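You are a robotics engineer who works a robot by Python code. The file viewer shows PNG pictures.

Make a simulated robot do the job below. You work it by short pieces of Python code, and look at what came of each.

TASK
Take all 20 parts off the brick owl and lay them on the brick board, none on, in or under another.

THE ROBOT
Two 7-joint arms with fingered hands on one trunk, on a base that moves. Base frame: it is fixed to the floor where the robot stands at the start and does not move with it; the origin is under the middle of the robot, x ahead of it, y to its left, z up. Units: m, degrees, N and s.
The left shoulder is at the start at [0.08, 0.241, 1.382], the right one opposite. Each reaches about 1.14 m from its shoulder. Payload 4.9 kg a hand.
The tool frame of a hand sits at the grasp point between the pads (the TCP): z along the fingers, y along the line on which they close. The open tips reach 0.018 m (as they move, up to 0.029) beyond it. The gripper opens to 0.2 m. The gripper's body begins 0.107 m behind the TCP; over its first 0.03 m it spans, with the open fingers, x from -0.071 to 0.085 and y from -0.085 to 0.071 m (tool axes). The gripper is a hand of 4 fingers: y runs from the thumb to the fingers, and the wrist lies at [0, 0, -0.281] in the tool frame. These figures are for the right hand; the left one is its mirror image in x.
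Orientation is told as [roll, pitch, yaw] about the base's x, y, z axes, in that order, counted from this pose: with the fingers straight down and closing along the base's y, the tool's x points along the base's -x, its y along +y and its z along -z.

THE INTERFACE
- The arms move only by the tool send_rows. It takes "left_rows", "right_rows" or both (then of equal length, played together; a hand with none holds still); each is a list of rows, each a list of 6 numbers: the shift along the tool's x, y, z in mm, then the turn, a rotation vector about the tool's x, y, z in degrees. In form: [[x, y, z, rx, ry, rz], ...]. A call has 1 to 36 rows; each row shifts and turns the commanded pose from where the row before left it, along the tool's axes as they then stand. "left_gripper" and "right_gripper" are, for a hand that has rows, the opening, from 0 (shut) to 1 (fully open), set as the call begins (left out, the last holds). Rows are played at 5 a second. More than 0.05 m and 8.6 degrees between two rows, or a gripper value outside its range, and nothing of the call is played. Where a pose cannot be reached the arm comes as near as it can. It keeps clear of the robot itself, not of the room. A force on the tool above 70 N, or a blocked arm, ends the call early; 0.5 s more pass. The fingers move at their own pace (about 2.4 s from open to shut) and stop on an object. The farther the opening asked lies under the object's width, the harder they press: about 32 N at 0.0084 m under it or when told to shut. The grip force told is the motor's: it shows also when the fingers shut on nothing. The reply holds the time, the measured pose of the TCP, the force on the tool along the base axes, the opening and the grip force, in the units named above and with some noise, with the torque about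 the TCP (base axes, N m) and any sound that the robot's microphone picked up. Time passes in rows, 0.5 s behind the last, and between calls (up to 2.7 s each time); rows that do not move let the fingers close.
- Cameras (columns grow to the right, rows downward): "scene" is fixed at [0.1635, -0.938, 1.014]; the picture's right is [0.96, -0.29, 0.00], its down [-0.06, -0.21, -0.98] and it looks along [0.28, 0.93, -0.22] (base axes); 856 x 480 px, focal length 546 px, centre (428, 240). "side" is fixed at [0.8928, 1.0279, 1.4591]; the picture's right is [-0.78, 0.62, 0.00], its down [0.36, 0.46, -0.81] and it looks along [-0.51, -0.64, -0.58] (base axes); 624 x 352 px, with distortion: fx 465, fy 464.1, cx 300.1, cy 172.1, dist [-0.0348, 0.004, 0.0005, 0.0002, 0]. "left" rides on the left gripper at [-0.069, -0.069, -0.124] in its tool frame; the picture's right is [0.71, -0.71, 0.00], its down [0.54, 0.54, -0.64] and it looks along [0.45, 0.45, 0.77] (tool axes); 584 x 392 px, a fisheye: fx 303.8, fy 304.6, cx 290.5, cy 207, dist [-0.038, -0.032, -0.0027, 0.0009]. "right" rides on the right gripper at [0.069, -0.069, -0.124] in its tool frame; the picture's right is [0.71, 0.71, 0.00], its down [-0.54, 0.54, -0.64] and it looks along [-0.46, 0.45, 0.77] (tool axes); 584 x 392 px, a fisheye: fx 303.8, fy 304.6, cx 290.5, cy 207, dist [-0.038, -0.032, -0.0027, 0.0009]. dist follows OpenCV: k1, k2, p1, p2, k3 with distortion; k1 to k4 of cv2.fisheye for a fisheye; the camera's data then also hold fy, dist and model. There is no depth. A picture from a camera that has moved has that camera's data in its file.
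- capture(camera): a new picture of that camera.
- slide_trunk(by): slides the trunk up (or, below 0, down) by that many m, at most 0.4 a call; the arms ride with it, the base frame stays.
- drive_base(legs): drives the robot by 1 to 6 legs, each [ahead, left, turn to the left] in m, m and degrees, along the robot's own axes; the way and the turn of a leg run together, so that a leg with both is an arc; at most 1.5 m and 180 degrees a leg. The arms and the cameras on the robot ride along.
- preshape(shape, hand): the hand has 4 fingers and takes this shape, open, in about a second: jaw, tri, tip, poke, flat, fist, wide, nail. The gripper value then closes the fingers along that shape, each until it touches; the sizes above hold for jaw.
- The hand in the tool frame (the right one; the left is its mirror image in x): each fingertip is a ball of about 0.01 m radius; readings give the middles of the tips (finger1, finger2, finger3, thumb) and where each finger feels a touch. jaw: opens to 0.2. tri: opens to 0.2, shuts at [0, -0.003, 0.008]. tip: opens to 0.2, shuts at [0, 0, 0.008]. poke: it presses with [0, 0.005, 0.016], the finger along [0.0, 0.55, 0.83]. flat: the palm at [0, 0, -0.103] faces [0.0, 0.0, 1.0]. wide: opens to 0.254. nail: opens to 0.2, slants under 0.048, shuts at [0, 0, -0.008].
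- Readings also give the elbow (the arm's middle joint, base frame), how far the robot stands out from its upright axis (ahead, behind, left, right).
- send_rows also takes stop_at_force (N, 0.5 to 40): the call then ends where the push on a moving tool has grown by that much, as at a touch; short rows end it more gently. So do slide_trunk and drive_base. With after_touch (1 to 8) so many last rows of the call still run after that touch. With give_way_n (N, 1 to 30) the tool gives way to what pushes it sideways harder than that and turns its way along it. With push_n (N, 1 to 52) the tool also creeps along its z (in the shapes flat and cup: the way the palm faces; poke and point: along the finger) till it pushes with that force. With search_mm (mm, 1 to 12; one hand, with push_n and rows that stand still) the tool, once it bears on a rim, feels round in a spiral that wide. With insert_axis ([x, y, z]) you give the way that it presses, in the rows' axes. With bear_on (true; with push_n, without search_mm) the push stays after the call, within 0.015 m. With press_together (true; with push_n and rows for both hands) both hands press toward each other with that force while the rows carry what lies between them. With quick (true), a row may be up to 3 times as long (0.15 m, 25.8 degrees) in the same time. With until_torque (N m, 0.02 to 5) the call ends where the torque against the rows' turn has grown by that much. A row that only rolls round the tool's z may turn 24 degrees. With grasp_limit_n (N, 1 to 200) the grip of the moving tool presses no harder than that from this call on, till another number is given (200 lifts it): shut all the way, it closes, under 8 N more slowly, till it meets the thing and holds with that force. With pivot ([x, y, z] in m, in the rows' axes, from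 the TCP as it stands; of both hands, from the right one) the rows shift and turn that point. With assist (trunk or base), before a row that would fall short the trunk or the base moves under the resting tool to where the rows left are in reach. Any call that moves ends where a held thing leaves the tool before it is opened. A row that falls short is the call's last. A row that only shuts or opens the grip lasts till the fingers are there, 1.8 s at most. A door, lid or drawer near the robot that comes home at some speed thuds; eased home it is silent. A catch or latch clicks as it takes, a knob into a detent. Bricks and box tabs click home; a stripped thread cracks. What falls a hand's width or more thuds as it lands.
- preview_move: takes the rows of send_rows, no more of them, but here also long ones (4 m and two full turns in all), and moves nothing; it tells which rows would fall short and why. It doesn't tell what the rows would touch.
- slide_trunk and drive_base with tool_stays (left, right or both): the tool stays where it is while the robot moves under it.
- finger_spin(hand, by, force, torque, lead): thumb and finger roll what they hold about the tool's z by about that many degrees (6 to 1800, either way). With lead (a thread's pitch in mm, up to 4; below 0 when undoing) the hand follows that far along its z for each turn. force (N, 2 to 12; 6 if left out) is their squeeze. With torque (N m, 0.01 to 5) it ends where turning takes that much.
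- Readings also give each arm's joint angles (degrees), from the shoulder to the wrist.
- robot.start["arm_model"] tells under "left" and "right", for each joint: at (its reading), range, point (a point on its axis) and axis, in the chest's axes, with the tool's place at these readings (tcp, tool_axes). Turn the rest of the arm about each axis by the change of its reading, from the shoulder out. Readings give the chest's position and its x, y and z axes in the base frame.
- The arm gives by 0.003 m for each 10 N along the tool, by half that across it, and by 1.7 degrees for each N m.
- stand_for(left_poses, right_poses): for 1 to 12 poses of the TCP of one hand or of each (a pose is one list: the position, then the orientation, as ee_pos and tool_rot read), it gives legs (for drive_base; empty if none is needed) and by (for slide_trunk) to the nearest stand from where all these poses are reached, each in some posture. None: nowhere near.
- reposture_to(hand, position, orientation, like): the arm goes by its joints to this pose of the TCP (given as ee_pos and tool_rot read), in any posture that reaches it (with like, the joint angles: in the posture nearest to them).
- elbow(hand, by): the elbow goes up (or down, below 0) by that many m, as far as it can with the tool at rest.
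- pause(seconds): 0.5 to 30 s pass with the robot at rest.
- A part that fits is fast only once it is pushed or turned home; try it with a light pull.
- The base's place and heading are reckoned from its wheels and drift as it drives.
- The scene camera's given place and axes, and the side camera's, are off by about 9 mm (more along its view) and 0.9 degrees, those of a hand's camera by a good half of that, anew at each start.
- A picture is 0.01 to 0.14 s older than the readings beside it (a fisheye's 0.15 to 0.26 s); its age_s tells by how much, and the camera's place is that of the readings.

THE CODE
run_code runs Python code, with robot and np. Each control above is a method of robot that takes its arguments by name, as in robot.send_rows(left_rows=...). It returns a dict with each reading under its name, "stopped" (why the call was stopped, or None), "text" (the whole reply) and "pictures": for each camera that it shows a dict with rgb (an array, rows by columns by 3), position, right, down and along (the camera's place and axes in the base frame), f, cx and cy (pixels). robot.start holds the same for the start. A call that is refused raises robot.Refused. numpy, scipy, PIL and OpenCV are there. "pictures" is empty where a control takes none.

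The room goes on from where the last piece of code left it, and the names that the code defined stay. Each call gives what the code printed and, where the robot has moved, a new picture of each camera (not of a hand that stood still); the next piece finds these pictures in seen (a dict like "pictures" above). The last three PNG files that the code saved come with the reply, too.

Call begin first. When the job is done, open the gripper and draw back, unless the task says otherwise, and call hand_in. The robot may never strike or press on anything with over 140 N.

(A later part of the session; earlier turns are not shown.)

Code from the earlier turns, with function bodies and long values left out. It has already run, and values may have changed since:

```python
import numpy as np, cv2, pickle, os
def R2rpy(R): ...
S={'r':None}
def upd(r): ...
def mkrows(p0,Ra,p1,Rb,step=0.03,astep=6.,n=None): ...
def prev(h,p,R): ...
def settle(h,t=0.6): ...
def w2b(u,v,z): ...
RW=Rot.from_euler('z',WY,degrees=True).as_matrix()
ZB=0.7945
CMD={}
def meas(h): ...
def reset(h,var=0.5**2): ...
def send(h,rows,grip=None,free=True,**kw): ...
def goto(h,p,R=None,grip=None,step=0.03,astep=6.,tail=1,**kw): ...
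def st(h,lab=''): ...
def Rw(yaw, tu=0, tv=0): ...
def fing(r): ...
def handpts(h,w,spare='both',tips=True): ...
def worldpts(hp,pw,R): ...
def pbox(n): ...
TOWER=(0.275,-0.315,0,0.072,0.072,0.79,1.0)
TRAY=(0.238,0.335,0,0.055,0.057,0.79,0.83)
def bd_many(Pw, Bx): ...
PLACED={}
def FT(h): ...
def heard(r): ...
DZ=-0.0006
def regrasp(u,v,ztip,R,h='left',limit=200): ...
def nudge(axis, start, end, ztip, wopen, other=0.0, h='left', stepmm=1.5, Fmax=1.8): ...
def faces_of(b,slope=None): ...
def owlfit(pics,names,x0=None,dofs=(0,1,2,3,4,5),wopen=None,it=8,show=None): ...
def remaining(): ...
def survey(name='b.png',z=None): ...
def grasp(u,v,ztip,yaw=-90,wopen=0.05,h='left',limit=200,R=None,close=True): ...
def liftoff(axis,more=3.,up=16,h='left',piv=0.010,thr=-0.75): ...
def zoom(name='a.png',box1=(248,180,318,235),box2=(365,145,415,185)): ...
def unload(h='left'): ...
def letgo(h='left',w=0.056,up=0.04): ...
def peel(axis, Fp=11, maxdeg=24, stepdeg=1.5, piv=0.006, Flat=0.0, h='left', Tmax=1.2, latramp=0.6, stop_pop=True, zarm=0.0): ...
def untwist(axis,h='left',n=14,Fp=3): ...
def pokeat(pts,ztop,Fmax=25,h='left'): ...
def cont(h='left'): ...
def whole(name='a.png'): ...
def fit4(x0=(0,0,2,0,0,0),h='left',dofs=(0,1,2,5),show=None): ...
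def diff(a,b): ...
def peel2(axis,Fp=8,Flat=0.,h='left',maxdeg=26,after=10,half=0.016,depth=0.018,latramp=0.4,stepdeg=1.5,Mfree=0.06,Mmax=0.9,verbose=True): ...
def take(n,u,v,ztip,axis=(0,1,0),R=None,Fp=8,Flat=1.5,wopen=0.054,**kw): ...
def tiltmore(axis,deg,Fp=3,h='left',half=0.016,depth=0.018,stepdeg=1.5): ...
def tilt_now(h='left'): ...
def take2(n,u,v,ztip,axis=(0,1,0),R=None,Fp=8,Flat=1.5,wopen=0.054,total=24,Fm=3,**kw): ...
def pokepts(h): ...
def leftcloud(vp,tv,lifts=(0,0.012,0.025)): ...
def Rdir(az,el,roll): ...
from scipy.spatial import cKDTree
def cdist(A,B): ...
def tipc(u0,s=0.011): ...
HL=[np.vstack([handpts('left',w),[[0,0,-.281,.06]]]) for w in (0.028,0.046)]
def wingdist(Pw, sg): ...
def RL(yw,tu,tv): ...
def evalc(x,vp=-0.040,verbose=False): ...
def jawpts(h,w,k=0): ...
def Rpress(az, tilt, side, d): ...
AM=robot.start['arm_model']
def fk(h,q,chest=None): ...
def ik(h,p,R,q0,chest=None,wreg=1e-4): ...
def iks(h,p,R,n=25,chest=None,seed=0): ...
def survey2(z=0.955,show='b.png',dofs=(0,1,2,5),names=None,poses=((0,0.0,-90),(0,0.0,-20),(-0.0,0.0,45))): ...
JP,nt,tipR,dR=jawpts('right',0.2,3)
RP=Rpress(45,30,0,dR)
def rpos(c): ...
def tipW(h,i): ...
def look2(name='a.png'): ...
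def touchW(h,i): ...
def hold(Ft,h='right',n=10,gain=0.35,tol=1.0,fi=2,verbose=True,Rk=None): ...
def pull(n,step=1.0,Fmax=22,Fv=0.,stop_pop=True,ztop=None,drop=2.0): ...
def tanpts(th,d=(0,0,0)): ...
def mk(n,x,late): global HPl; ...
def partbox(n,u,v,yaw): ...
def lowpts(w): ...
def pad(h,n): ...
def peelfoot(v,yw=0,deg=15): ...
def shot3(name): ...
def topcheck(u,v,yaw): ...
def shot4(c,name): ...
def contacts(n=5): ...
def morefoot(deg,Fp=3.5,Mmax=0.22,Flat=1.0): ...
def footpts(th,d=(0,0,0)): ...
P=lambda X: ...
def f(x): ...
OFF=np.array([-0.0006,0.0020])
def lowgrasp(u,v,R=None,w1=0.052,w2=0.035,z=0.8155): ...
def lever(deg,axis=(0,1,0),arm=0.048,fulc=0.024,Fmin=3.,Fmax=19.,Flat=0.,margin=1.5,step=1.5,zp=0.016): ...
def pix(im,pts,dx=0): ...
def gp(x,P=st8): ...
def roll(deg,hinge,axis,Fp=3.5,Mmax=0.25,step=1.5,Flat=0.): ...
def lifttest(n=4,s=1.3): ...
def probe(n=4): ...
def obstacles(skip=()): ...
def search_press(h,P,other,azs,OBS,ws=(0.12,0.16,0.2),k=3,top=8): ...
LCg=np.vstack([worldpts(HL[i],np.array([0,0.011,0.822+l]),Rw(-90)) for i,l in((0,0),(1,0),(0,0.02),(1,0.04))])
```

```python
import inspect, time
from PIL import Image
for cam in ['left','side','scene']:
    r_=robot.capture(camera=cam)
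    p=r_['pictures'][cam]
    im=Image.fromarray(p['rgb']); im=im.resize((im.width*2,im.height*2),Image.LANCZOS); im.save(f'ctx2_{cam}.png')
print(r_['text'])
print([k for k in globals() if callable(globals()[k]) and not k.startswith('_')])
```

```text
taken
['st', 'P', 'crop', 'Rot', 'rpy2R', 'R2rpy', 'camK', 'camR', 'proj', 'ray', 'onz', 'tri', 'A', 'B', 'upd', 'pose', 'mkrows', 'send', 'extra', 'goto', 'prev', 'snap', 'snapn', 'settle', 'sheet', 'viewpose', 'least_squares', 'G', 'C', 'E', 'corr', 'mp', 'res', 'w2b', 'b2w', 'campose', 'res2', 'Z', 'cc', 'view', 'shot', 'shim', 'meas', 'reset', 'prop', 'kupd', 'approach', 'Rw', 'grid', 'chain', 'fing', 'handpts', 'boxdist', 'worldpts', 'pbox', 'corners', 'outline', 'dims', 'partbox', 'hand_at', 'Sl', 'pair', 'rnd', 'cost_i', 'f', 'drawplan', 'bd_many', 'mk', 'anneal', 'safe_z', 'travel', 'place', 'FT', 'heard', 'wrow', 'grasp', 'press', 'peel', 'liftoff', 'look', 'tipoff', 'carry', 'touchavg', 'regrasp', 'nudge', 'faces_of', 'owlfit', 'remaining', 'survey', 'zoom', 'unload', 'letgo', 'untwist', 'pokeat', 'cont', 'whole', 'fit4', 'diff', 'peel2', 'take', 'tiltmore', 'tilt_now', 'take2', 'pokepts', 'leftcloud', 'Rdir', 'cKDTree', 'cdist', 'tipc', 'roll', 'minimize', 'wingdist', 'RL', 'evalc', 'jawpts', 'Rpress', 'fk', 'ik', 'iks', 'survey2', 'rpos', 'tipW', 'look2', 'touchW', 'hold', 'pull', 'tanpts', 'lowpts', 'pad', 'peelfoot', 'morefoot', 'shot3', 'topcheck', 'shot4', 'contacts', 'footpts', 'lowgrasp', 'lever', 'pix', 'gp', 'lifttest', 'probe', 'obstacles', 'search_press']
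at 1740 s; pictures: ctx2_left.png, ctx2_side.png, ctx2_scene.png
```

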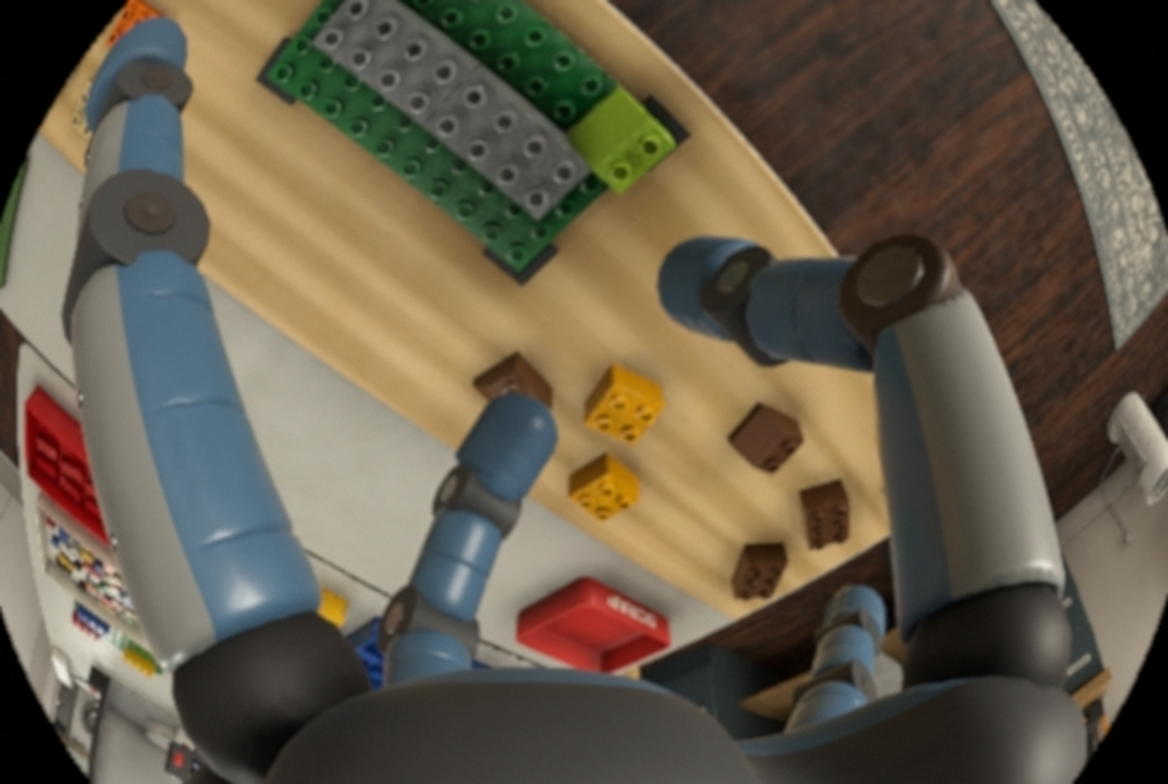

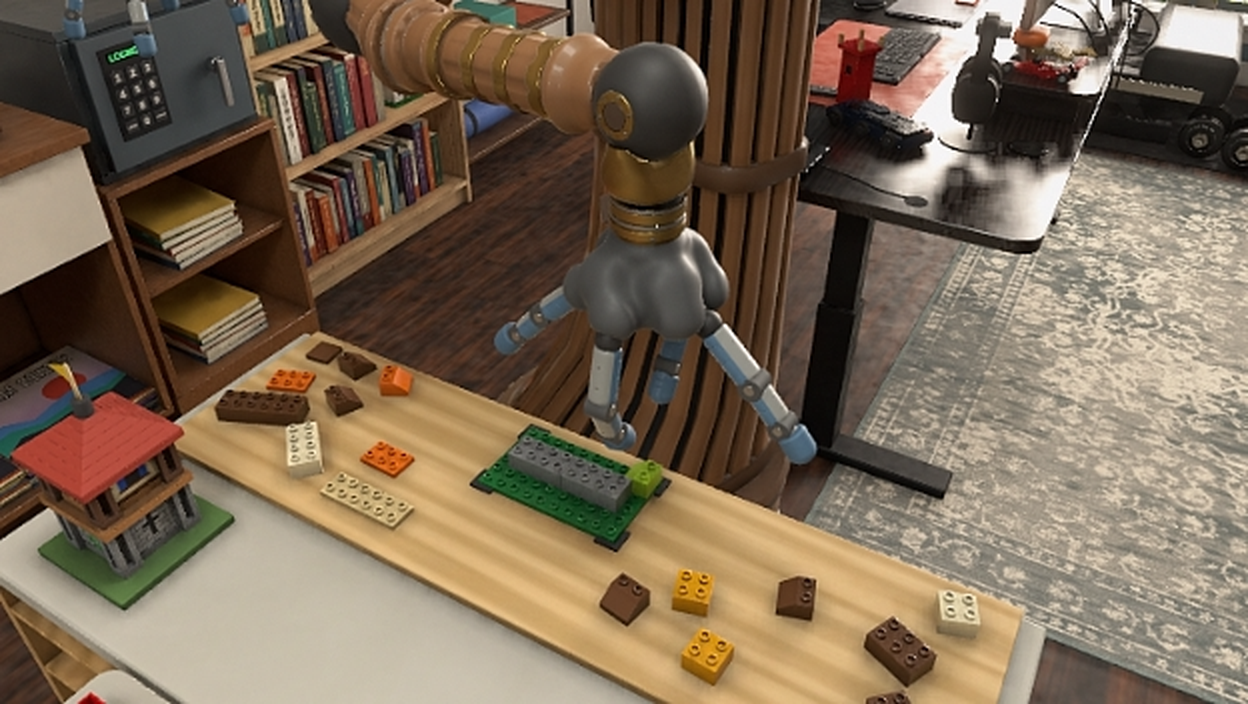

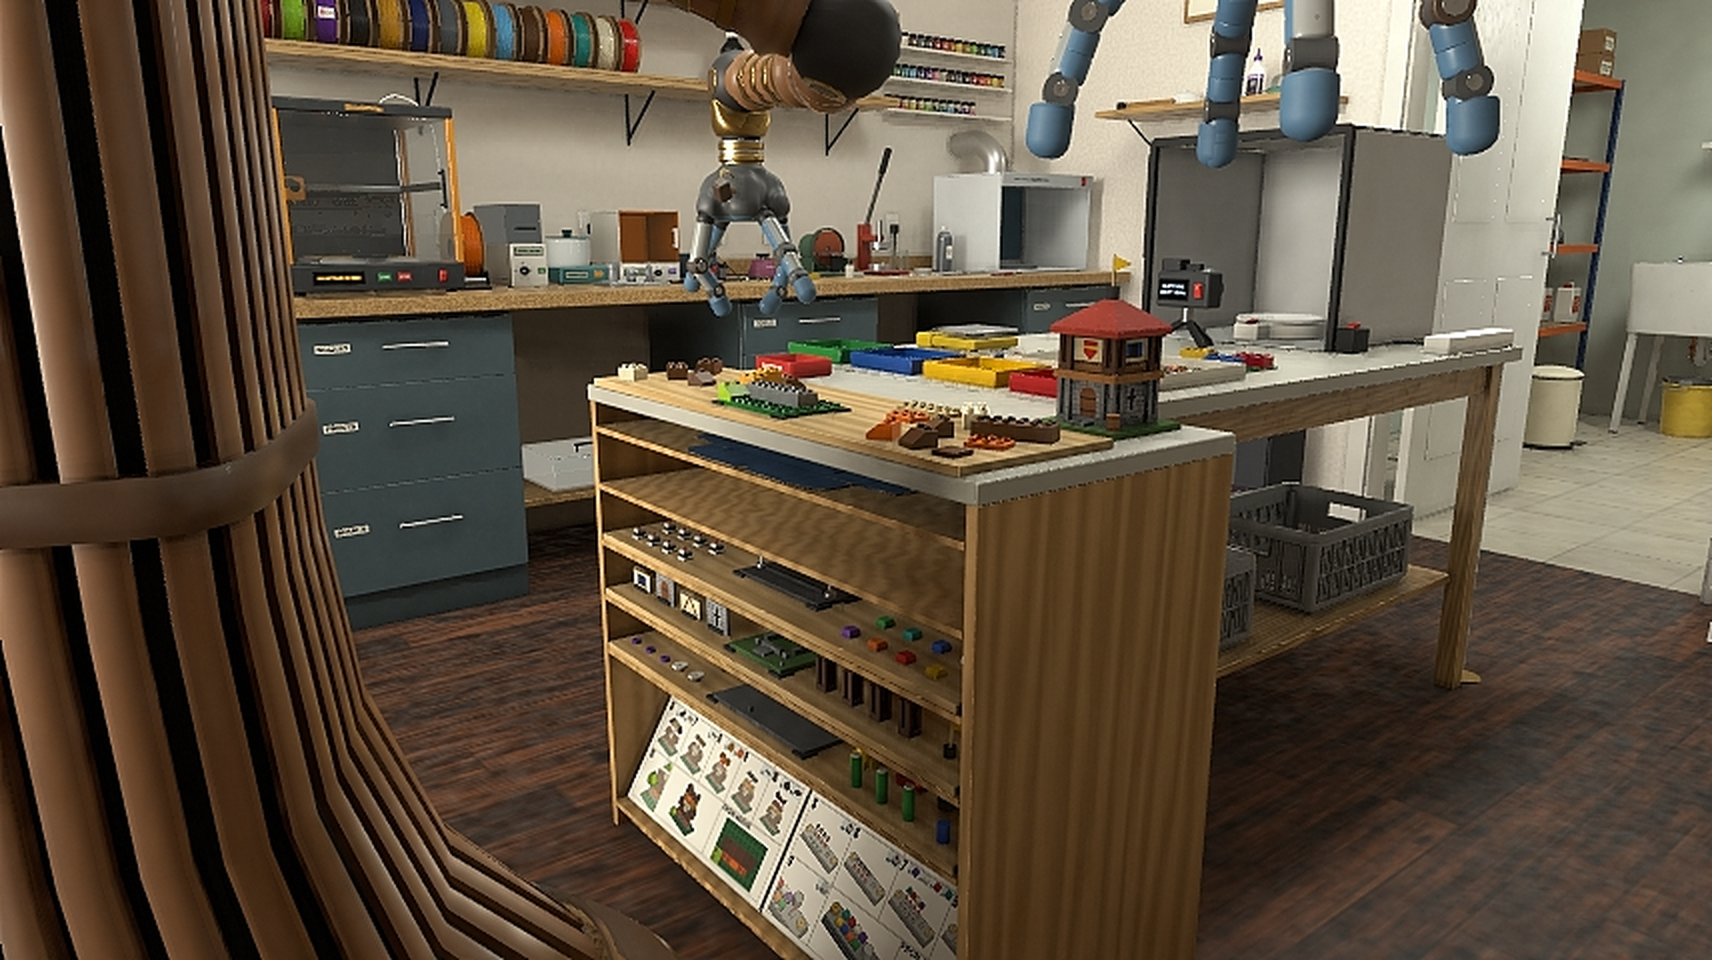

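```python
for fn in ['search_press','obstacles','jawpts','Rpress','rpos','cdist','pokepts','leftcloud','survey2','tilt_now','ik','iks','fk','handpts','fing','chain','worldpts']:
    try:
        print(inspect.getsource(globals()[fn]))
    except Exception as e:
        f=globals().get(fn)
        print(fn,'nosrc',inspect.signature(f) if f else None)
print('tipR',tipR, 'HL',np.shape(HL), 'OFF',OFF)
print(PLACED)
r=S['r']; print({k:r[k] for k in r if k not in('text','pictures')})
```

```text
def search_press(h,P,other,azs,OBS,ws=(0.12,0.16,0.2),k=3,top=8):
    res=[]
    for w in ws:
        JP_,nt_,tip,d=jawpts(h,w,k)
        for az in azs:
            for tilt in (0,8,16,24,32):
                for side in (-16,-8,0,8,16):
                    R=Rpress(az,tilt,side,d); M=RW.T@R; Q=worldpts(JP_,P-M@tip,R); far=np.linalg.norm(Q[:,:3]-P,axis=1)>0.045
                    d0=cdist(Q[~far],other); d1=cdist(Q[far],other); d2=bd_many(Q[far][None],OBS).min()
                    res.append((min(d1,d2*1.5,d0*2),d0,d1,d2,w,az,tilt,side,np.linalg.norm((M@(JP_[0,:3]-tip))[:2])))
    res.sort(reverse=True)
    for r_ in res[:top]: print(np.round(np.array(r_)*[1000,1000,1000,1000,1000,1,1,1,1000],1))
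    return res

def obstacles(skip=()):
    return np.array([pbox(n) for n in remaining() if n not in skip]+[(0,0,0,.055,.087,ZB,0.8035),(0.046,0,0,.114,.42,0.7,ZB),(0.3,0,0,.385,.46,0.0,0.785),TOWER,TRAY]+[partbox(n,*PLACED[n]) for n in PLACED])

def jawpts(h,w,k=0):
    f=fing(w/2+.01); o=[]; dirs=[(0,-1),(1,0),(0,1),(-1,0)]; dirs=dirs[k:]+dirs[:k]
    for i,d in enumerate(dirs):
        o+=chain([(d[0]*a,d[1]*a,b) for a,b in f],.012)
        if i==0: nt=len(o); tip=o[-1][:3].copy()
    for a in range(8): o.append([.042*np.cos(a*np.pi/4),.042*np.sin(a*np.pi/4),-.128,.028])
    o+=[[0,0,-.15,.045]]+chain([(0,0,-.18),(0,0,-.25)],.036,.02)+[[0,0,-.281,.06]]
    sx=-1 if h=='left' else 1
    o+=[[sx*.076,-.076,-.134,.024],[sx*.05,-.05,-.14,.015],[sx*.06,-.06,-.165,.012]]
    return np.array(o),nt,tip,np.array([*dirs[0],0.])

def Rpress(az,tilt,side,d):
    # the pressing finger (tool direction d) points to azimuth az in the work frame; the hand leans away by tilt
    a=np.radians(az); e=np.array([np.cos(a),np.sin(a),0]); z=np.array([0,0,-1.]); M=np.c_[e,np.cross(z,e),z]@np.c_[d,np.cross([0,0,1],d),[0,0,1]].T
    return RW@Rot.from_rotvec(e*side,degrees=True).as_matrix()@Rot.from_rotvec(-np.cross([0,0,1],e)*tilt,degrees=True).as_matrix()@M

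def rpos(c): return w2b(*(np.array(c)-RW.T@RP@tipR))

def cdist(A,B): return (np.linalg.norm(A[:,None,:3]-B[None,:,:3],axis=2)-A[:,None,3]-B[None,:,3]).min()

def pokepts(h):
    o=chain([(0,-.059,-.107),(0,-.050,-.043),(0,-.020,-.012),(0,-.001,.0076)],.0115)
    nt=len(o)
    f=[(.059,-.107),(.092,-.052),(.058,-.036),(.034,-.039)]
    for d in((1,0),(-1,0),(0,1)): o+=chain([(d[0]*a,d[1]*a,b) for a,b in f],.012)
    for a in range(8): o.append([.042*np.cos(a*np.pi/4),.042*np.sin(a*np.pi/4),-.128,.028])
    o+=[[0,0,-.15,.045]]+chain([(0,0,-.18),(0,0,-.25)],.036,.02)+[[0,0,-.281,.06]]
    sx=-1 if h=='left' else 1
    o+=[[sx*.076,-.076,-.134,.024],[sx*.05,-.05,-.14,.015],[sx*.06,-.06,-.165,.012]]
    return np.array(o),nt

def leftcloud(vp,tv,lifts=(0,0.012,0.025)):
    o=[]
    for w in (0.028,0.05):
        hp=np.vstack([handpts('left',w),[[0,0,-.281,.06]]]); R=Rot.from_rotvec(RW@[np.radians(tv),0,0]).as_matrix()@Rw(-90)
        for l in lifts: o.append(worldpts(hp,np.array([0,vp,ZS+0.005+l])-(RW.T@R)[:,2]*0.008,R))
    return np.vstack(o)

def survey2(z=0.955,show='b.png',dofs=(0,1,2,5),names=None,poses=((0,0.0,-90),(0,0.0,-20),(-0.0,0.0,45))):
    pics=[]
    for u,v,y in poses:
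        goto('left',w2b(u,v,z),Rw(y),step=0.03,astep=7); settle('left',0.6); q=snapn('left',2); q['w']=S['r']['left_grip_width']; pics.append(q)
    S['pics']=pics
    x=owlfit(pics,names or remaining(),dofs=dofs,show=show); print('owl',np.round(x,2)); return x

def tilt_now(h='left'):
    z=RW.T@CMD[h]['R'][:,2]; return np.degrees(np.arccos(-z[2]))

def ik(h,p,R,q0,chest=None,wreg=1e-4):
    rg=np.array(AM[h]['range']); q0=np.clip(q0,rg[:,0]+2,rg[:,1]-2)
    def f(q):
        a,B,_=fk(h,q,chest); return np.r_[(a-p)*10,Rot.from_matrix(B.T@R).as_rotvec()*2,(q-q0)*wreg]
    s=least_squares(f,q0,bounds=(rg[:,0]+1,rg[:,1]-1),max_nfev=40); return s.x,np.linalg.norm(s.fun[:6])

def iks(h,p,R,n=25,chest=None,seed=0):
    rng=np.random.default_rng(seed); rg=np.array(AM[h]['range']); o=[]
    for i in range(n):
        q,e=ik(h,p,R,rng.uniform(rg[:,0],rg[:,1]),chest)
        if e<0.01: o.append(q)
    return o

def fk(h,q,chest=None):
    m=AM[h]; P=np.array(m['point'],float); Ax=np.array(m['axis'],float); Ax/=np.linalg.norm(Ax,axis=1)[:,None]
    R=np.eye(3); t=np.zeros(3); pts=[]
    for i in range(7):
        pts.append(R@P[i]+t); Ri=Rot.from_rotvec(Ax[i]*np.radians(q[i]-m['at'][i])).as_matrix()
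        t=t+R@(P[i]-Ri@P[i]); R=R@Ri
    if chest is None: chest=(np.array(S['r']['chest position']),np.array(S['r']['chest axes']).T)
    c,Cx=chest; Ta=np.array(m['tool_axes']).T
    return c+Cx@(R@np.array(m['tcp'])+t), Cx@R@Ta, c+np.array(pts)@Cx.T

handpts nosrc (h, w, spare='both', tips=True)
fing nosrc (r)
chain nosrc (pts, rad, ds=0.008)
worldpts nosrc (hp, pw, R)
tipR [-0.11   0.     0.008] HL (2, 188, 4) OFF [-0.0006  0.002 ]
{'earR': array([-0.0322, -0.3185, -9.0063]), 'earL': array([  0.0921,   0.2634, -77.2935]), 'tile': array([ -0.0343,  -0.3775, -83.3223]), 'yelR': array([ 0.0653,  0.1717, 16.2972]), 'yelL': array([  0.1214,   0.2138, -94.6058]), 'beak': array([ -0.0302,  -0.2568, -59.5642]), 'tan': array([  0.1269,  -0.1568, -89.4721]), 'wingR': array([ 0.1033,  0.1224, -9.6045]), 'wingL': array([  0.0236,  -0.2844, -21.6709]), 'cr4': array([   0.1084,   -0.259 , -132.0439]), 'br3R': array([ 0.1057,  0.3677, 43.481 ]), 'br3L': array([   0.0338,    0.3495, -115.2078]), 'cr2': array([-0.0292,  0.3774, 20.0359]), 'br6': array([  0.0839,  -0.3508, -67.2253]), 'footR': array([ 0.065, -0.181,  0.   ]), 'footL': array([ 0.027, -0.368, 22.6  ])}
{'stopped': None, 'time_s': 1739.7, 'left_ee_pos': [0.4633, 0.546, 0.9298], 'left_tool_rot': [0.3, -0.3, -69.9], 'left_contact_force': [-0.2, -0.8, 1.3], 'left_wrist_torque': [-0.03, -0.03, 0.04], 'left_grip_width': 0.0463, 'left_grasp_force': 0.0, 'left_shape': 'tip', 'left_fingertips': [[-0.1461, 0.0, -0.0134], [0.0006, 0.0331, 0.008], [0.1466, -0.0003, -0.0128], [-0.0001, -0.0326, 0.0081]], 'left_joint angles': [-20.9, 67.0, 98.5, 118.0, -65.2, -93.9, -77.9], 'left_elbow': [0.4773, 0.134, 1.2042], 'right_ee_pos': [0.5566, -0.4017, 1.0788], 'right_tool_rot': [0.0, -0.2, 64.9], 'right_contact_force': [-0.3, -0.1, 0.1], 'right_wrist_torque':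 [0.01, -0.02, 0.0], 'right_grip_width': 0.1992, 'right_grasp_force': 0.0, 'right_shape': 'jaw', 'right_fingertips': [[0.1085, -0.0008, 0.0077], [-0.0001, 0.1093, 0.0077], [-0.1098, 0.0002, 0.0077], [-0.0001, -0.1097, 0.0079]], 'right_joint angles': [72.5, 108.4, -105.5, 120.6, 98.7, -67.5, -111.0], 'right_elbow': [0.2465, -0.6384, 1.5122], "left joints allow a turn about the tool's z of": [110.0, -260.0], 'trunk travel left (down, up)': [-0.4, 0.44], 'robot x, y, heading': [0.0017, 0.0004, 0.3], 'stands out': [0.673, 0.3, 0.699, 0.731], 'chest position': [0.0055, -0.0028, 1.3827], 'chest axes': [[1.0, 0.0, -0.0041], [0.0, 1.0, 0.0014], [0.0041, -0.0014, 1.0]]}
at 1740 s; pictures: none, as the robot has not moved
```

```python
def lcloud(vp,ws=(0.03,0.05),u0=0.0,z0=0.8143,h='left',sg=1):
    o=[]
    for w in ws:
        hp=np.vstack([handpts(h,w),[[0,0,-.281,.06]]])
        for du,dz,lean in ((0,0,0),(0.010,0.014,0),(0.005,0.008,12),(0.005,0.035,12),(0,0.04,0)):
            R=RL(0,-lean*sg,0)
            o.append(worldpts(hp,np.array([u0+du*sg,vp,z0+dz])-(RW.T@R)[:,2]*0.008,R))
    return np.vstack(o)
print((RW.T@RL(0,12,0))[:,2])
OBS=obstacles()
LC=lcloud(0.032,sg=-1 if (RW.T@RL(0,12,0))[0,2]<0 else 1)
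print(LC.shape)
for vp in (-0.048,-0.032):
    print('vp',vp); res_=search_press('right',np.array([0,vp,0.8285]),LC[::2],(20,30,40,50,60,70),OBS,ws=(0.16,0.2),top=6)
print(handpts('left',0.04)[:12])
```

```text
[-0.2079  0.     -0.9781]
(1880, 4)
vp -0.048
[  7.    5.2   7.    9.3 200.   20.   24.  -16.   96.2]
[  3.3   3.2   3.3   9.3 200.   30.   24.  -16.   96.2]
[  1.4   3.1   2.2   1.  160.   30.   32.  -16.   90. ]
[ -0.3   4.9   5.5  -0.2 160.   20.   32.  -16.   90. ]
[ -0.5   0.1  -0.5   9.3 200.   40.   24.  -16.   96.2]
[ -1.3   0.4  -1.3   1.  160.   40.   32.  -16.   90. ]
vp -0.032
[ 10.7  12.   10.7   9.3 200.   40.   24.  -16.   96.2]
[  5.5  15.7   5.5   9.3 200.   30.   24.  -16.   96.2]
[  5.4   8.1   5.4   9.3 200.   50.   24.  -16.   96.2]
[  3.9  18.5   3.9   9.3 200.   20.   24.  -16.   96.2]
[  1.4  12.4   9.6   1.  160.   40.   32.  -16.   90. ]
[  1.4  14.9   6.3   1.  160.   30.   32.  -16.   90. ]
[[ 0.      0.059  -0.107   0.0115]
 [ 0.      0.0603 -0.0992  0.0115]
 [ 0.      0.0615 -0.0914  0.0115]
 [ 0.      0.0628 -0.0837  0.0115]
 [ 0.      0.0641 -0.0759  0.0115]
 [ 0.      0.0653 -0.0681  0.0115]
 [ 0.      0.0666 -0.0603  0.0115]
 [ 0.      0.0679 -0.0525  0.0115]
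 [ 0.      0.0692 -0.0447  0.0115]
 [ 0.      0.0692 -0.0447  0.0115]
 [ 0.      0.0654 -0.039   0.0115]
 [ 0.      0.0616 -0.0333  0.0115]]
at 1740 s; pictures: none, as the robot has not moved
```

```python
hp=handpts('left',0.04); np.set_printoptions(linewidth=200,threshold=5000)
m=(hp[:,0]>0.02); print(np.round(hp[m]*1000).astype(int).tolist())
print(np.round(np.array(fing(0.11))*1000,1), np.round(np.array(fing(0.03))*1000,1))
```

```text
[[59, 0, -107, 12], [64, 0, -101, 12], [70, 0, -95, 12], [75, 0, -89, 12], [80, 0, -83, 12], [86, 0, -78, 12], [91, 0, -72, 12], [97, 0, -66, 12], [102, 0, -60, 12], [102, 0, -60, 12], [107, 0, -55, 12], [111, 0, -50, 12], [116, 0, -46, 12], [121, 0, -41, 12], [125, 0, -36, 12], [130, 0, -31, 12], [130, 0, -31, 12], [134, 0, -26, 12], [138, 0, -22, 12], [142, 0, -17, 12], [146, 0, -13, 12], [59, 0, -107, 12], [63, 0, -101, 12], [67, 0, -95, 12], [71, 0, -89, 12], [75, 0, -83, 12], [79, 0, -78, 12], [83, 0, -72, 12], [87, 0, -66, 12], [91, 0, -60, 12], [95, 0, -54, 12], [95, 0, -54, 12], [98, 0, -47, 12], [101, 0, -40, 12], [105, 0, -32, 12], [108, 0, -25, 12], [111, 0, -18, 12], [111, 0, -18, 12], [112, 0, -12, 12], [114, 0, -6, 12], [115, 0, 0, 12], [116, 0, 6, 12], [59, 0, -107, 12], [63, 0, -101, 12], [68, 0, -96, 12], [72, 0, -90, 12], [77, 0, -85, 12], [81, 0, -79, 12], [86, 0, -74, 12], [90, 0, -68, 12], [95, 0, -63, 12], [99, 0, -57, 12], [99, 0, -57, 12], [103, 0, -50, 12], [108, 0, -44, 12], [112, 0, -37, 12], [117, 0, -31, 12], [121, 0, -24, 12], [121, 0, -24, 12], [124, 0, -18, 12], [126, 0, -12, 12], [129, 0, -7, 12], [132, 0, -1, 12], [42, 0, -128, 28], [30, 30, -128, 28], [30, -30, -128, 28]]
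[[  59. -107.]
 [  97.  -55.]
 [ 108.  -18.]
 [ 110.    8.]] [[  59.  -107. ]
 [  69.2  -44.8]
 [  46.6  -10.2]
 [  30.     8. ]]
at 1740 s; pictures: none, as the robot has not moved
```

```python
from scipy.optimize import minimize
def optpress(h,P,other,OBS,starts,k=3,wfix=None,verbose=True):
    tree=cKDTree(other[:,:3]); P=np.array(P,float)
    def ev(x):
        w=float(np.clip(x[3],0.08,0.2)) if wfix is None else wfix
        JP_,nt_,tip,d=jawpts(h,w,k); R=Rpress(x[0],x[1],x[2],d); M=RW.T@R; Q=worldpts(JP_,P-M@tip,R); dist=np.linalg.norm(Q[:,:3]-P,axis=1)
        d1=cdist(Q,other); d2=bd_many(Q[dist>0.045][None],OBS).min(); return d1,d2,w
    out=[]
    for s in starts:
        o=minimize(lambda y:-min(ev(y*[1,1,1,.002])[:2]),np.array(s)/[1,1,1,.002],method='Nelder-Mead',options=dict(maxfev=120,initial_simplex=np.array(s)/[1,1,1,.002]+np.vstack([np.zeros(4),np.diag([8,6,-6,-8.])])))
        x=o.x*[1,1,1,.002]; d1,d2,w=ev(x); out.append((min(d1,d2),d1,d2,*x[:3],w))
    out.sort(reverse=True)
    if verbose:
        for o in out[:2]: print('  P',np.round(P*1000),np.round(np.array(o)*[1000,1000,1000,1,1,1,1000],1))
    return out[0]
def lcloud(vp,ws=(0.03,0.05),u0=0.0,z0=0.8143,h='left'):
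    o=[]
    for w in ws:
        hp=np.vstack([handpts(h,w),[[0,0,-.281,.06]]])
        for du,dz,lean in ((0,0,0),(0.010,0.014,0),(0.005,0.008,12),(0.005,0.035,12),(0,0.04,0)):
            R=RL(0,lean,0)
            o.append(worldpts(hp,np.array([u0+du,vp,z0+dz])-(RW.T@R)[:,2]*0.008,R))
    return np.vstack(o)
t0=time.time()
LCL=lcloud(0.032)[::2]; starts=[(40,24,-16,.195),(15,30,-20,.195)]
for P_ in ([0,-0.032,0.8285],[-0.032,-0.016,0.811],[-0.032,-0.032,0.811],[-0.032,-0.048,0.811]): optpress('right',P_,LCL,OBS,starts)
print(time.time()-t0)
LCR=lcloud(-0.032)[::2]; print('greyR')
for P_ in ([-0.032,-0.064,0.811],[-0.032,0.0,0.811],[-0.032,0.016,0.811],[0,0.032,0.811]): optpress('right',P_,LCR,OBS,starts+[(-30,24,16,.195)])
print(time.time()-t0)
```

```text
P [  0. -32. 828.] [ 22.   22.   22.   29.6  27.2 -30.8 200. ]
  P [  0. -32. 828.] [ 22.   22.   22.   30.3  27.  -31.3 200. ]
  P [-32. -16. 811.] [ 24.7  24.7  27.6  50.3  21.3 -31.3 200. ]
  P [-32. -16. 811.] [ 24.7  24.7  24.8  49.7  19.5 -28.6 200. ]
  P [-32. -32. 811.] [ 34.1  34.1  34.1  51.2  16.  -30.5 200. ]
  P [-32. -32. 811.] [ 31.6  31.6  31.7  29.8  17.3 -30.3 200. ]
  P [-32. -48. 811.] [ 24.5  24.5  34.5  44.9  12.1 -31.5 190.4]
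  P [-32. -48. 811.] [ 24.5  24.5  26.8   2.4  25.5 -27.6 177.4]
10.33634614944458
greyR
  P [-32. -64. 811.] [  8.8   8.8  22.4  52.9  20.5 -31.8 200. ]
  P [-32. -64. 811.] [  8.8   8.8  21.  -21.   14.2  20.5 177. ]
  P [-32.   0. 811.] [  8.8   8.8  25.4  13.9  24.9 -27.6 189.8]
  P [-32.   0. 811.] [  8.8   8.8  14.   26.7  19.1 -23.4 176.4]
  P [-32.  16. 811.] [ 24.7  24.7  26.2 -11.    2.4  -2.  200. ]
  P [-32.  16. 811.] [ 24.7  24.7  26.2  28.4  15.5 -27.8 173.4]
  P [  0.  32. 811.] [ 23.2  23.3  23.2 -36.1   5.4  23.4 177.2]
  P [  0.  32. 811.] [ 19.2  19.3  19.2  22.2  20.4 -26.5 200. ]
24.832502603530884
at 1740 s; pictures: none, as the robot has not moved
```

```python
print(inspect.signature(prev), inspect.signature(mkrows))
RPold=RP.copy()
JP_,nt_,tip_,d_=jawpts('right',0.2,3)
def segd(a,b,c,d,n=25):
    A=a+(b-a)*np.linspace(0,1,n)[:,None]; B=c+(d-c)*np.linspace(0,1,n)[:,None]; return np.linalg.norm(A[:,None]-B[None],axis=2).min()
def armd(qR,qL):
    pr,Rr,Pr=fk('right',qR); pl,Rl,Pl=fk('left',qL)
    SR=[Pr[1],Pr[3],Pr[5],pr-Rr[:,2]*0.13]; SL=[Pl[1],Pl[3],Pl[5],pl-Rl[:,2]*0.13]
    return np.round([[segd(SR[i],SR[i+1],SL[j],SL[j+1]) for j in range(3)] for i in range(3)],3),Pr[3],Pl[3]
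qL,e=ik('left',w2b(0,0.032,0.8215),Rw(-90),np.array(S['r']['left_joint angles'])); print(np.round(qL,1),e)
print(np.array(AM['right']['range']).T)
for P_,a in (([-0.032,-0.032,0.811],(51,16,-30)),([-0.032,-0.032,0.811],(35,17,-28)),([-0.032,0.016,0.811],(22,18,-26))):
    R_=Rpress(*a,d_); p_=w2b(*(np.array(P_)-RW.T@R_@tipR))
    q,e=ik('right',p_,R_,np.array(S['r']['right_joint angles'])); print(a,'rpy',np.round(R2rpy(R_),1),'p',np.round(p_,3),'q',np.round(q,1),round(e,4)); print(armd(q,qL))
print('old',np.round(R2rpy(RPold),1))
```

```text
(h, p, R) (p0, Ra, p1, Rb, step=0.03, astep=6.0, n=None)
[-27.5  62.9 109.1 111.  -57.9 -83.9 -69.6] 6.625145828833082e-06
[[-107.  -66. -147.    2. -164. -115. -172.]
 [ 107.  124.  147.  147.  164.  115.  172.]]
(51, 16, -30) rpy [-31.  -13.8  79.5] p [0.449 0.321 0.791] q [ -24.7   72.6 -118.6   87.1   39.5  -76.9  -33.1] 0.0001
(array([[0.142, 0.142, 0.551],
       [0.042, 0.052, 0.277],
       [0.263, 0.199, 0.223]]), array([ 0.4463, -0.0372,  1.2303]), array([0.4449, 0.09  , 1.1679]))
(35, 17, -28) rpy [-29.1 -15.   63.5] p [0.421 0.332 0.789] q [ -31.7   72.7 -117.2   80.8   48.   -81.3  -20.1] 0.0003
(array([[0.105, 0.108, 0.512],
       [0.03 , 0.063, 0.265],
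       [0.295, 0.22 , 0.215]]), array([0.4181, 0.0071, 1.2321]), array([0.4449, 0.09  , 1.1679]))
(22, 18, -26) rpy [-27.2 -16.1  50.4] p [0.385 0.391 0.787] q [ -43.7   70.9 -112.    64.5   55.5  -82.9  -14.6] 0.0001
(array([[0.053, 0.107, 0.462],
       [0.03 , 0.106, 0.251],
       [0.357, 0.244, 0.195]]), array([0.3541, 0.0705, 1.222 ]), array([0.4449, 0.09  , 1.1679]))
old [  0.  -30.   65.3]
at 1740 s; pictures: none, as the robot has not moved
```

```python
print(np.array(AM['left']['range']).T)
QL=iks('left',w2b(0,0.032,0.8215),Rw(-90),n=60)
def margin(h,q): rg=np.array(AM[h]['range']); return np.minimum(q-rg[:,0],rg[:,1]-q).min()
for q in sorted(QL,key=lambda q:fk('left',q)[2][3][1]): print(np.round(q),'elbow',np.round(fk('left',q)[2][3],2),'m %.0f'%margin('left',q))
R_=Rpress(51,16,-30,d_); p_=w2b(*(np.array([-0.032,-0.032,0.811])-RW.T@R_@tipR))
QR=iks('right',p_,R_,n=50); print()
for q in sorted(QR,key=lambda q:fk('right',q)[2][3][1]): print(np.round(q),'elbow',np.round(fk('right',q)[2][3],2),'m %.0f'%margin('right',q))
```

```text
[[-107.  -66. -147.    2. -164. -115. -172.]
 [ 107.  124.  147.  147.  164.  115.  172.]]
[-29.  58. 106. 111. -54. -89. -66.] elbow [0.42 0.09 1.13] m 26
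[-30.  56. 105. 111. 127.  90. 115.] elbow [0.42 0.09 1.13] m 25
[ -33.   45.   98.  111.  -45. -100.  -57.] elbow [0.36 0.1  1.06] m 15
[-20.  79. 120. 111. -67. -67. -79.] elbow [0.5  0.12 1.28] m 27
[ -34.   36.   92.  111.  -37. -106.  -50.] elbow [0.32 0.12 1.02] m 9
[-19.  81. 122. 111. -68. -65. -79.] elbow [0.51 0.13 1.29] m 25
[-18.  82. 123. 111. 111.  64. 100.] elbow [0.51 0.13 1.3 ] m 24
[-15.  86. 126. 111. 109.  59.  98.] elbow [0.52 0.15 1.33] m 21
[ -34.   27.   85.  111.  -29. -111.  -42.] elbow [0.28 0.16 0.99] m 4
[-33.  26.  83. 111. 152. 112. 140.] elbow [0.27 0.16 0.98] m 3
[ -31.   21.   78.  111.  -22. -114.  -35.] elbow [0.24 0.18 0.97] m 1
[ -31.   21.   78.  111.  -22. -114.  -35.] elbow [0.24 0.18 0.97] m 1
[ -2.  99. 141. 111. 101.  39.  91.] elbow [0.53 0.24 1.43] m 6
[ -2. 100. 142. 111. 100.  39.  91.] elbow [0.53 0.25 1.43] m 5
[  2. 103. 146. 111.  99.  34.  90.] elbow [0.52 0.27 1.45] m 1
[  2. 103. 146. 111.  98.  34.  90.] elbow [0.52 0.27 1.45] m 1
[  2. 103. 146. 111.  99.  34.  90.] elbow [0.52 0.27 1.45] m 1
[  2. 103. 146. 111.  98.  34.  90.] elbow [0.52 0.27 1.45] m 1
[  2. 103. 146. 111. -82. -34. -90.] elbow [0.52 0.27 1.45] m 1
[  97.   21.  -78.  111.   22. -114.    9.] elbow [0.1  0.41 0.97] m 1
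[  97.   21.  -78.  111.   22. -114.    9.] elbow [0.1  0.41 0.97] m 1
[  97.   21.  -78.  111.   22. -114.    9.] elbow [0.1  0.41 0.97] m 1
[ -80.  -29.   93.  111.   31. -110.   18.] elbow [0.08 0.46 1.  ] m 5
[ -80.  -38.   86.  111. -140.  104. -154.] elbow [0.07 0.51 1.03] m 11
[  98.   48. -100.  111.   48.  -97.   34.] elbow [0.07 0.57 1.08] m 9
[  98.   48. -100.  111.   48.  -97.   34.] elbow [0.07 0.57 1.08] m 9
[ -83.  -52.   78.  111. -129.   94. -143.] elbow [0.08 0.59 1.1 ] m 14
[  97.   54. -103.  111.   52.  -92.   38.] elbow [0.08 0.59 1.11] m 10
[  64.  103. -146.  111.  -98.   33. -115.] elbow [0.29 0.62 1.45] m 1
[  65.  102. -145.  111.  -99.   34. -115.] elbow [0.29 0.63 1.45] m 2
[  65.  102. -145.  111.   81.  -35.   64.] elbow [0.29 0.63 1.44] m 2
[  67.  101. -143.  111. -100.   37. -116.] elbow [0.28 0.64 1.44] m 4
[-87. -65.  70. 111.  59. -82.  45.] elbow [0.1  0.64 1.18] m 1
[  68.  100. -142.  111.   80.  -38.   64.] elbow [0.27 0.64 1.43] m 5
[  92.   68. -112.  111.   61.  -79.   47.] elbow [0.11 0.65 1.2 ] m 15
[  70.   98. -139.  111.   78.  -41.   63.] elbow [0.26 0.65 1.42] m 8
[  71.   98. -139.  111. -102.   42. -118.] elbow [0.25 0.65 1.42] m 8
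[  74.   94. -134.  111.   76.  -47.   61.] elbow [0.23 0.66 1.39] m 13
[  78.   90. -130.  111.   74.  -53.   59.] elbow [0.2  0.67 1.36] m 17
[  79.   89. -129.  111. -107.   55. -122.] elbow [0.2  0.67 1.35] m 18

[-20.  32. -72.  87.  -3. -91. -75.] elbow [ 0.3  -0.12  1.01] m 24
[-23.  28. -64.  87.  -8. -91. -80.] elbow [ 0.27 -0.12  1.  ] m 24
[ -17.   50.  -95.   87. -163.   89.  125.] elbow [ 0.39 -0.11  1.09] m 1
[ -17.   50.  -95.   87. -163.   89.  125.] elbow [ 0.39 -0.11  1.09] m 1
[ -17.   50.  -95.   87. -163.   89.  125.] elbow [ 0.39 -0.11  1.09] m 1
[-63.  17.  -6.  87. -26. -85. -99.] elbow [ 0.15 -0.09  0.97] m 30
[ -19.   58. -103.   87. -155.   86.  133.] elbow [ 0.42 -0.09  1.14] m 9
[ -23.   69. -115.   87. -144.   80.  143.] elbow [ 0.44 -0.05  1.21] m 20
[ -24.   71. -117.   87.   38.  -78.  -34.] elbow [ 0.45 -0.04  1.22] m 30
[ -24.   72. -118.   87. -141.   78.  146.] elbow [ 0.45 -0.04  1.22] m 23
[ -25.   73. -119.   87. -140.   77.  147.] elbow [ 0.45 -0.04  1.23] m 24
[  66.  -29. -113.   87.  133.   71.   62.] elbow [ 0.02 -0.02  1.  ] m 31
[  63.  -34. -104.   87.  130.   67.   58.] elbow [-0.    0.    1.02] m 32
[ -37.   88. -139.   87.   55.  -61.  -18.] elbow [0.42 0.04 1.34] m 8
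[ 61. -49. -85.  87. 119.  53.  47.] elbow [-0.05  0.07  1.09] m 17
[ -42.   92. -146.   87.   59.  -56.  -14.] elbow [0.4  0.07 1.36] m 1
[ 61. -51. -84.  87. 118.  51.  46.] elbow [-0.05  0.08  1.1 ] m 15
[ 61. -53. -82.  87. 117.  50.  45.] elbow [-0.05  0.08  1.11] m 13
[ 61. -53. -82.  87. 116.  50.  45.] elbow [-0.05  0.08  1.11] m 13
[  63.  -59.  -75.   87.  -68.  -43. -139.] elbow [-0.06  0.11  1.15] m 7
[  65.  -65.  -69.   87.  -72.  -37. -143.] elbow [-0.05  0.13  1.18] m 1
[  65.  -65.  -69.   87.  -72.  -37. -143.] elbow [-0.05  0.13  1.18] m 1
[  65.  -65.  -69.   87.  -72.  -37. -143.] elbow [-0.05  0.13  1.18] m 1
[  65.  -65.  -69.   87.  -72.  -37. -143.] elbow [-0.05  0.13  1.18] m 1
[ 65. -65. -69.  87. 108.  37.  37.] elbow [-0.05  0.13  1.18] m 1
[ 65. -65. -69.  87. 108.  37.  37.] elbow [-0.05  0.13  1.18] m 1
[-106.   80.  128.   87.   98.   19.   28.] elbow [-0.01  0.18  1.28] m 1
[-106.   80.  128.   87.   98.   19.   28.] elbow [-0.01  0.18  1.28] m 1
[-106.   80.  128.   87.  -82.  -19. -152.] elbow [-0.01  0.18  1.28] m 1
[-99.  88. 139.  87.  91.   8.  24.] elbow [0.04 0.2  1.33] m 8
[ -97.   90.  142.   87.  -93.   -5. -155.] elbow [0.05 0.2  1.35] m 5
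[ -94.   92.  146.   87. -117.   -1. -134.] elbow [0.07 0.2  1.36] m 1
at 1740 s; pictures: none, as the robot has not moved
```

```python
def nearq(h,p,R,q0): return ik(h,p,R,np.array(q0,float))[0]
for ql in ([-20,79,120,111,-67,-67,-79],[-12,90,130,111,-73,-54,-84]):
    qL=nearq('left',w2b(0,0.032,0.8215),Rw(-90),ql)
    for P_,a in (([-0.032,-0.032,0.811],(51,16,-30)),([-0.032,-0.032,0.811],(30,17,-26))):
        R_=Rpress(*a,d_); p_=w2b(*(np.array(P_)-RW.T@R_@tipR))
        for qr in ([-24,71,-117,87,38,-78,-34],[-17,50,-95,87,17,-89,-55],[-20,32,-72,87,-3,-91,-75]):
            q=nearq('right',p_,R_,qr); D,eR,eL=armd(q,qL); print(a,'elR',np.round(eR,2),'elL',np.round(eL,2),'wristR',np.round(fk('right',q)[2][5],2),'min',D.min(),np.unravel_index(D.argmin(),D.shape))
print(prev('right',np.array([0.56,-0.05,1.05]),meas('right')[1]))
```

```text
(51, 16, -30) elR [ 0.45 -0.04  1.22] elL [0.5  0.12 1.28] wristR [0.3  0.29 1.03] min 0.157 (np.int64(1), np.int64(0))
(51, 16, -30) elR [ 0.39 -0.11  1.09] elL [0.5  0.12 1.28] wristR [0.3  0.29 1.03] min 0.223 (np.int64(2), np.int64(2))
(51, 16, -30) elR [ 0.3  -0.12  1.01] elL [0.5  0.12 1.28] wristR [0.3  0.29 1.03] min 0.223 (np.int64(2), np.int64(2))
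(30, 17, -26) elR [ 0.41 -0.01  1.2 ] elL [0.5  0.12 1.28] wristR [0.27 0.35 1.03] min 0.16 (np.int64(1), np.int64(0))
(30, 17, -26) elR [ 0.36 -0.05  1.09] elL [0.5  0.12 1.28] wristR [0.27 0.35 1.03] min 0.211 (np.int64(2), np.int64(2))
(30, 17, -26) elR [ 0.28 -0.07  1.03] elL [0.5  0.12 1.28] wristR [0.27 0.35 1.03] min 0.211 (np.int64(2), np.int64(2))
(51, 16, -30) elR [ 0.45 -0.04  1.22] elL [0.52 0.17 1.36] wristR [0.3  0.29 1.03] min 0.223 (np.int64(2), np.int64(2))
(51, 16, -30) elR [ 0.39 -0.11  1.09] elL [0.52 0.17 1.36] wristR [0.3  0.29 1.03] min 0.223 (np.int64(2), np.int64(2))
(51, 16, -30) elR [ 0.3  -0.12  1.01] elL [0.52 0.17 1.36] wristR [0.3  0.29 1.03] min 0.223 (np.int64(2), np.int64(2))
(30, 17, -26) elR [ 0.41 -0.01  1.2 ] elL [0.52 0.17 1.36] wristR [0.27 0.35 1.03] min 0.211 (np.int64(2), np.int64(2))
(30, 17, -26) elR [ 0.36 -0.05  1.09] elL [0.52 0.17 1.36] wristR [0.27 0.35 1.03] min 0.211 (np.int64(2), np.int64(2))
(30, 17, -26) elR [ 0.28 -0.07  1.03] elL [0.52 0.17 1.36] wristR [0.27 0.35 1.03] min 0.211 (np.int64(2), np.int64(2))
every row is in reach
right fingertips at the last pose, as now bent (base frame): [[0.515, -0.147, 1.041], [0.462, -0.002, 1.042], [0.607, 0.052, 1.042], [0.66, -0.095, 1.041]]
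at 1740 s; pictures: scene, side
```

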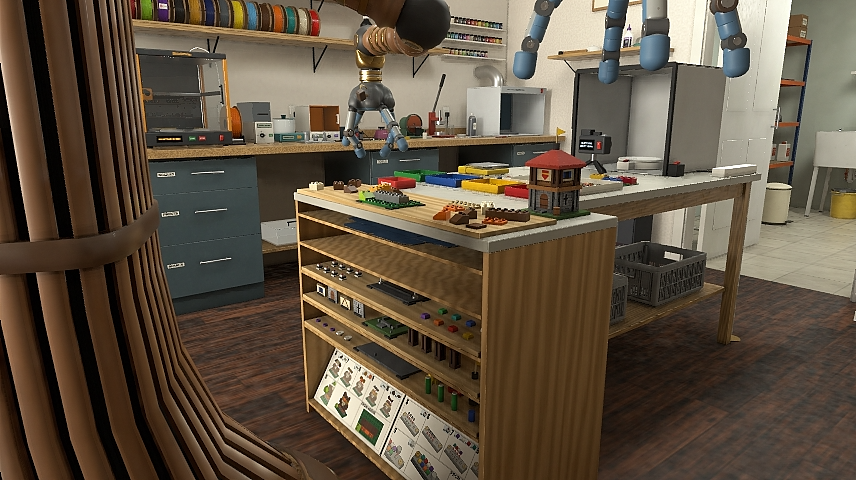

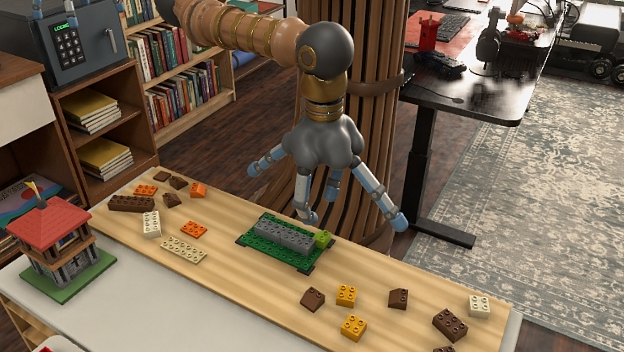

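```python
upd(robot.elbow(hand='left',by=0.18)); print(S['r']['left_elbow'],S['r']['left_joint angles'],S['r']['stopped']); reset('left'); reset('right')
goto('left',w2b(0.01,0.07,0.95),Rw(-90))
RP=Rpress(51,16,-30,d_); PP0=np.array([-0.032+OFF[0],-0.032+OFF[1],0.811])
goto('right',np.array([0.56,-0.08,1.04]),meas('right')[1]); st('right'); print(S['r']['right_elbow'],S['r']['right_joint angles'])
print(prev('right',np.array([0.47,0.13,0.94]),RP))
```

```text
[0.5241, 0.1702, 1.3689] [-14.0, 89.6, 114.4, 117.7, -77.2, -68.9, -86.1] None
 t=1745.3 cmd=[-126.5 -536.1 1040.6] W=[-126.4 -535.5 1040.9] rpy=[ 0.  -0.1 44.5] F=[ 0.2 -0.2 -0.2] T=[0.01 0.01 0.03] w=199.2 g=0.0 touch=None
[0.4625, -0.4546, 1.4744] [34.2, 102.7, -107.6, 119.8, 92.4, -68.5, -71.7]
every row is in reach
right fingertips at the last pose, as now bent (base frame): [[0.457, 0.025, 0.906], [0.386, 0.159, 0.877], [0.495, 0.234, 0.958], [0.566, 0.099, 0.987]]
at 1745 s; pictures: scene, right, left, side
```

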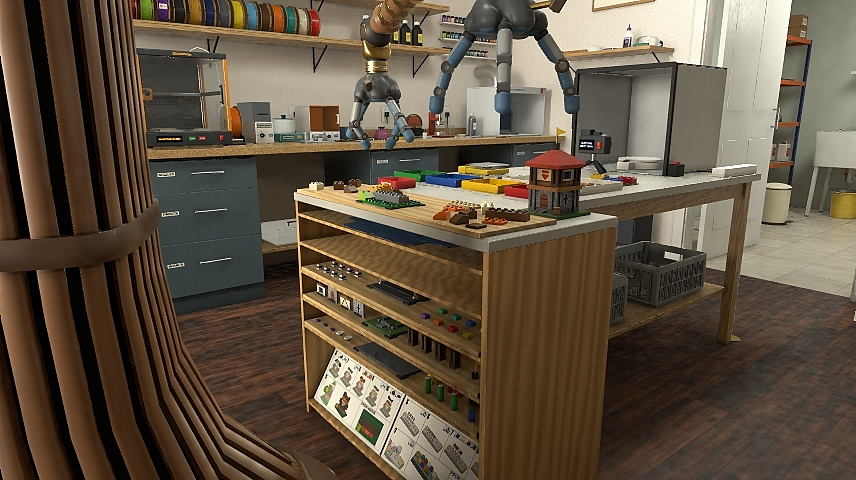

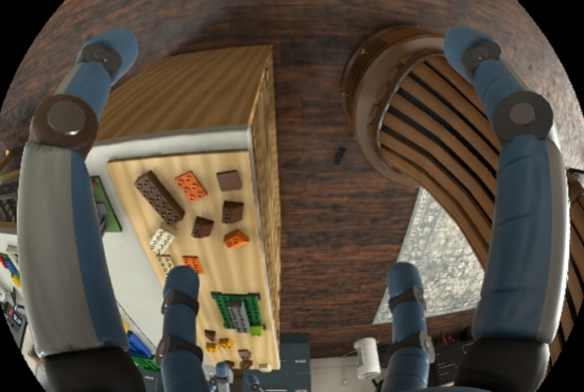

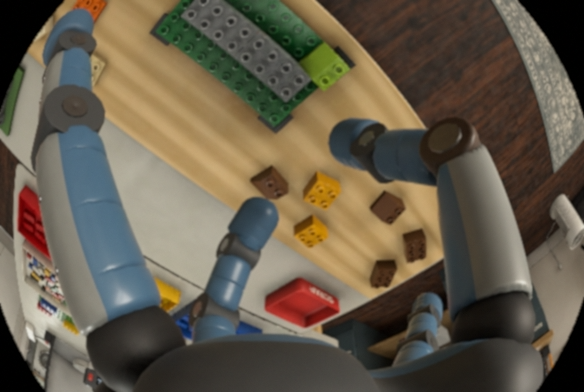

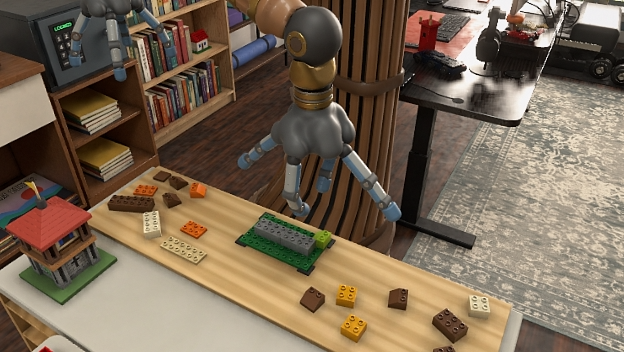

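```python
goto('right',np.array([0.47,0.13,0.95]),RP); st('right'); print(S['r']['right_elbow'],S['r']['right_joint angles'])
print(prev('right',rpos(PP0+[0,0,0.05]),RP))
goto('right',rpos(PP0+[-0.01,-0.02,0.07]),RP); goto('right',rpos(PP0+[0,0,0.03]),RP,step=0.015); settle('right',0.8); st('right'); print(S['r']['right_elbow'],S['r']['right_joint angles'],S['r']['left_elbow'])
print([np.round(tipW('right',i)*1000,1) for i in range(4)])
print(armd(np.array(S['r']['right_joint angles']),np.array(S['r']['left_joint angles']))[0])
shot4((-0.02,-0.02,0.82),'g1.png')
```

```text
t=1748.3 cmd=[-138.  -310.3  949.8] W=[-137.9 -310.8  949.6] rpy=[-31.2 -13.9  59.2] F=[ 0.3  0.3 -0.4] T=[-0.01 -0.02  0.  ] w=199.2 g=0.0 touch=None
[0.5251, -0.2039, 1.3723] [-0.3, 90.1, -121.7, 126.7, 40.8, -84.7, -26.3]
every row is in reach
right fingertips at the last pose, as now bent (base frame): [[0.433, 0.219, 0.807], [0.363, 0.353, 0.778], [0.472, 0.428, 0.859], [0.543, 0.293, 0.888]]
 t=1752.4 cmd=[ -91.7 -121.1  821.1] W=[ -91.5 -121.1  820.6] rpy=[-30.6 -13.6  58.9] F=[ 0.4  0.1 -0.4] T=[-0.01 -0.02  0.  ] w=199.2 g=0.0 touch=None
[0.4565, -0.033, 1.2567] [-24.0, 75.8, -118.7, 91.4, 41.7, -78.6, -31.5] [0.5194, 0.1494, 1.3812]
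[array([-141.2, -212.5,  789. ]), array([-161.2,  -61.9,  760.1]), array([-32.5, -30.2, 839.9]), array([ -13.1, -181.7,  868.2])]
[[0.23  0.232 0.57 ]
 [0.214 0.224 0.306]
 [0.34  0.321 0.289]]
at 1753 s; pictures: scene, right, side, g1.png
```

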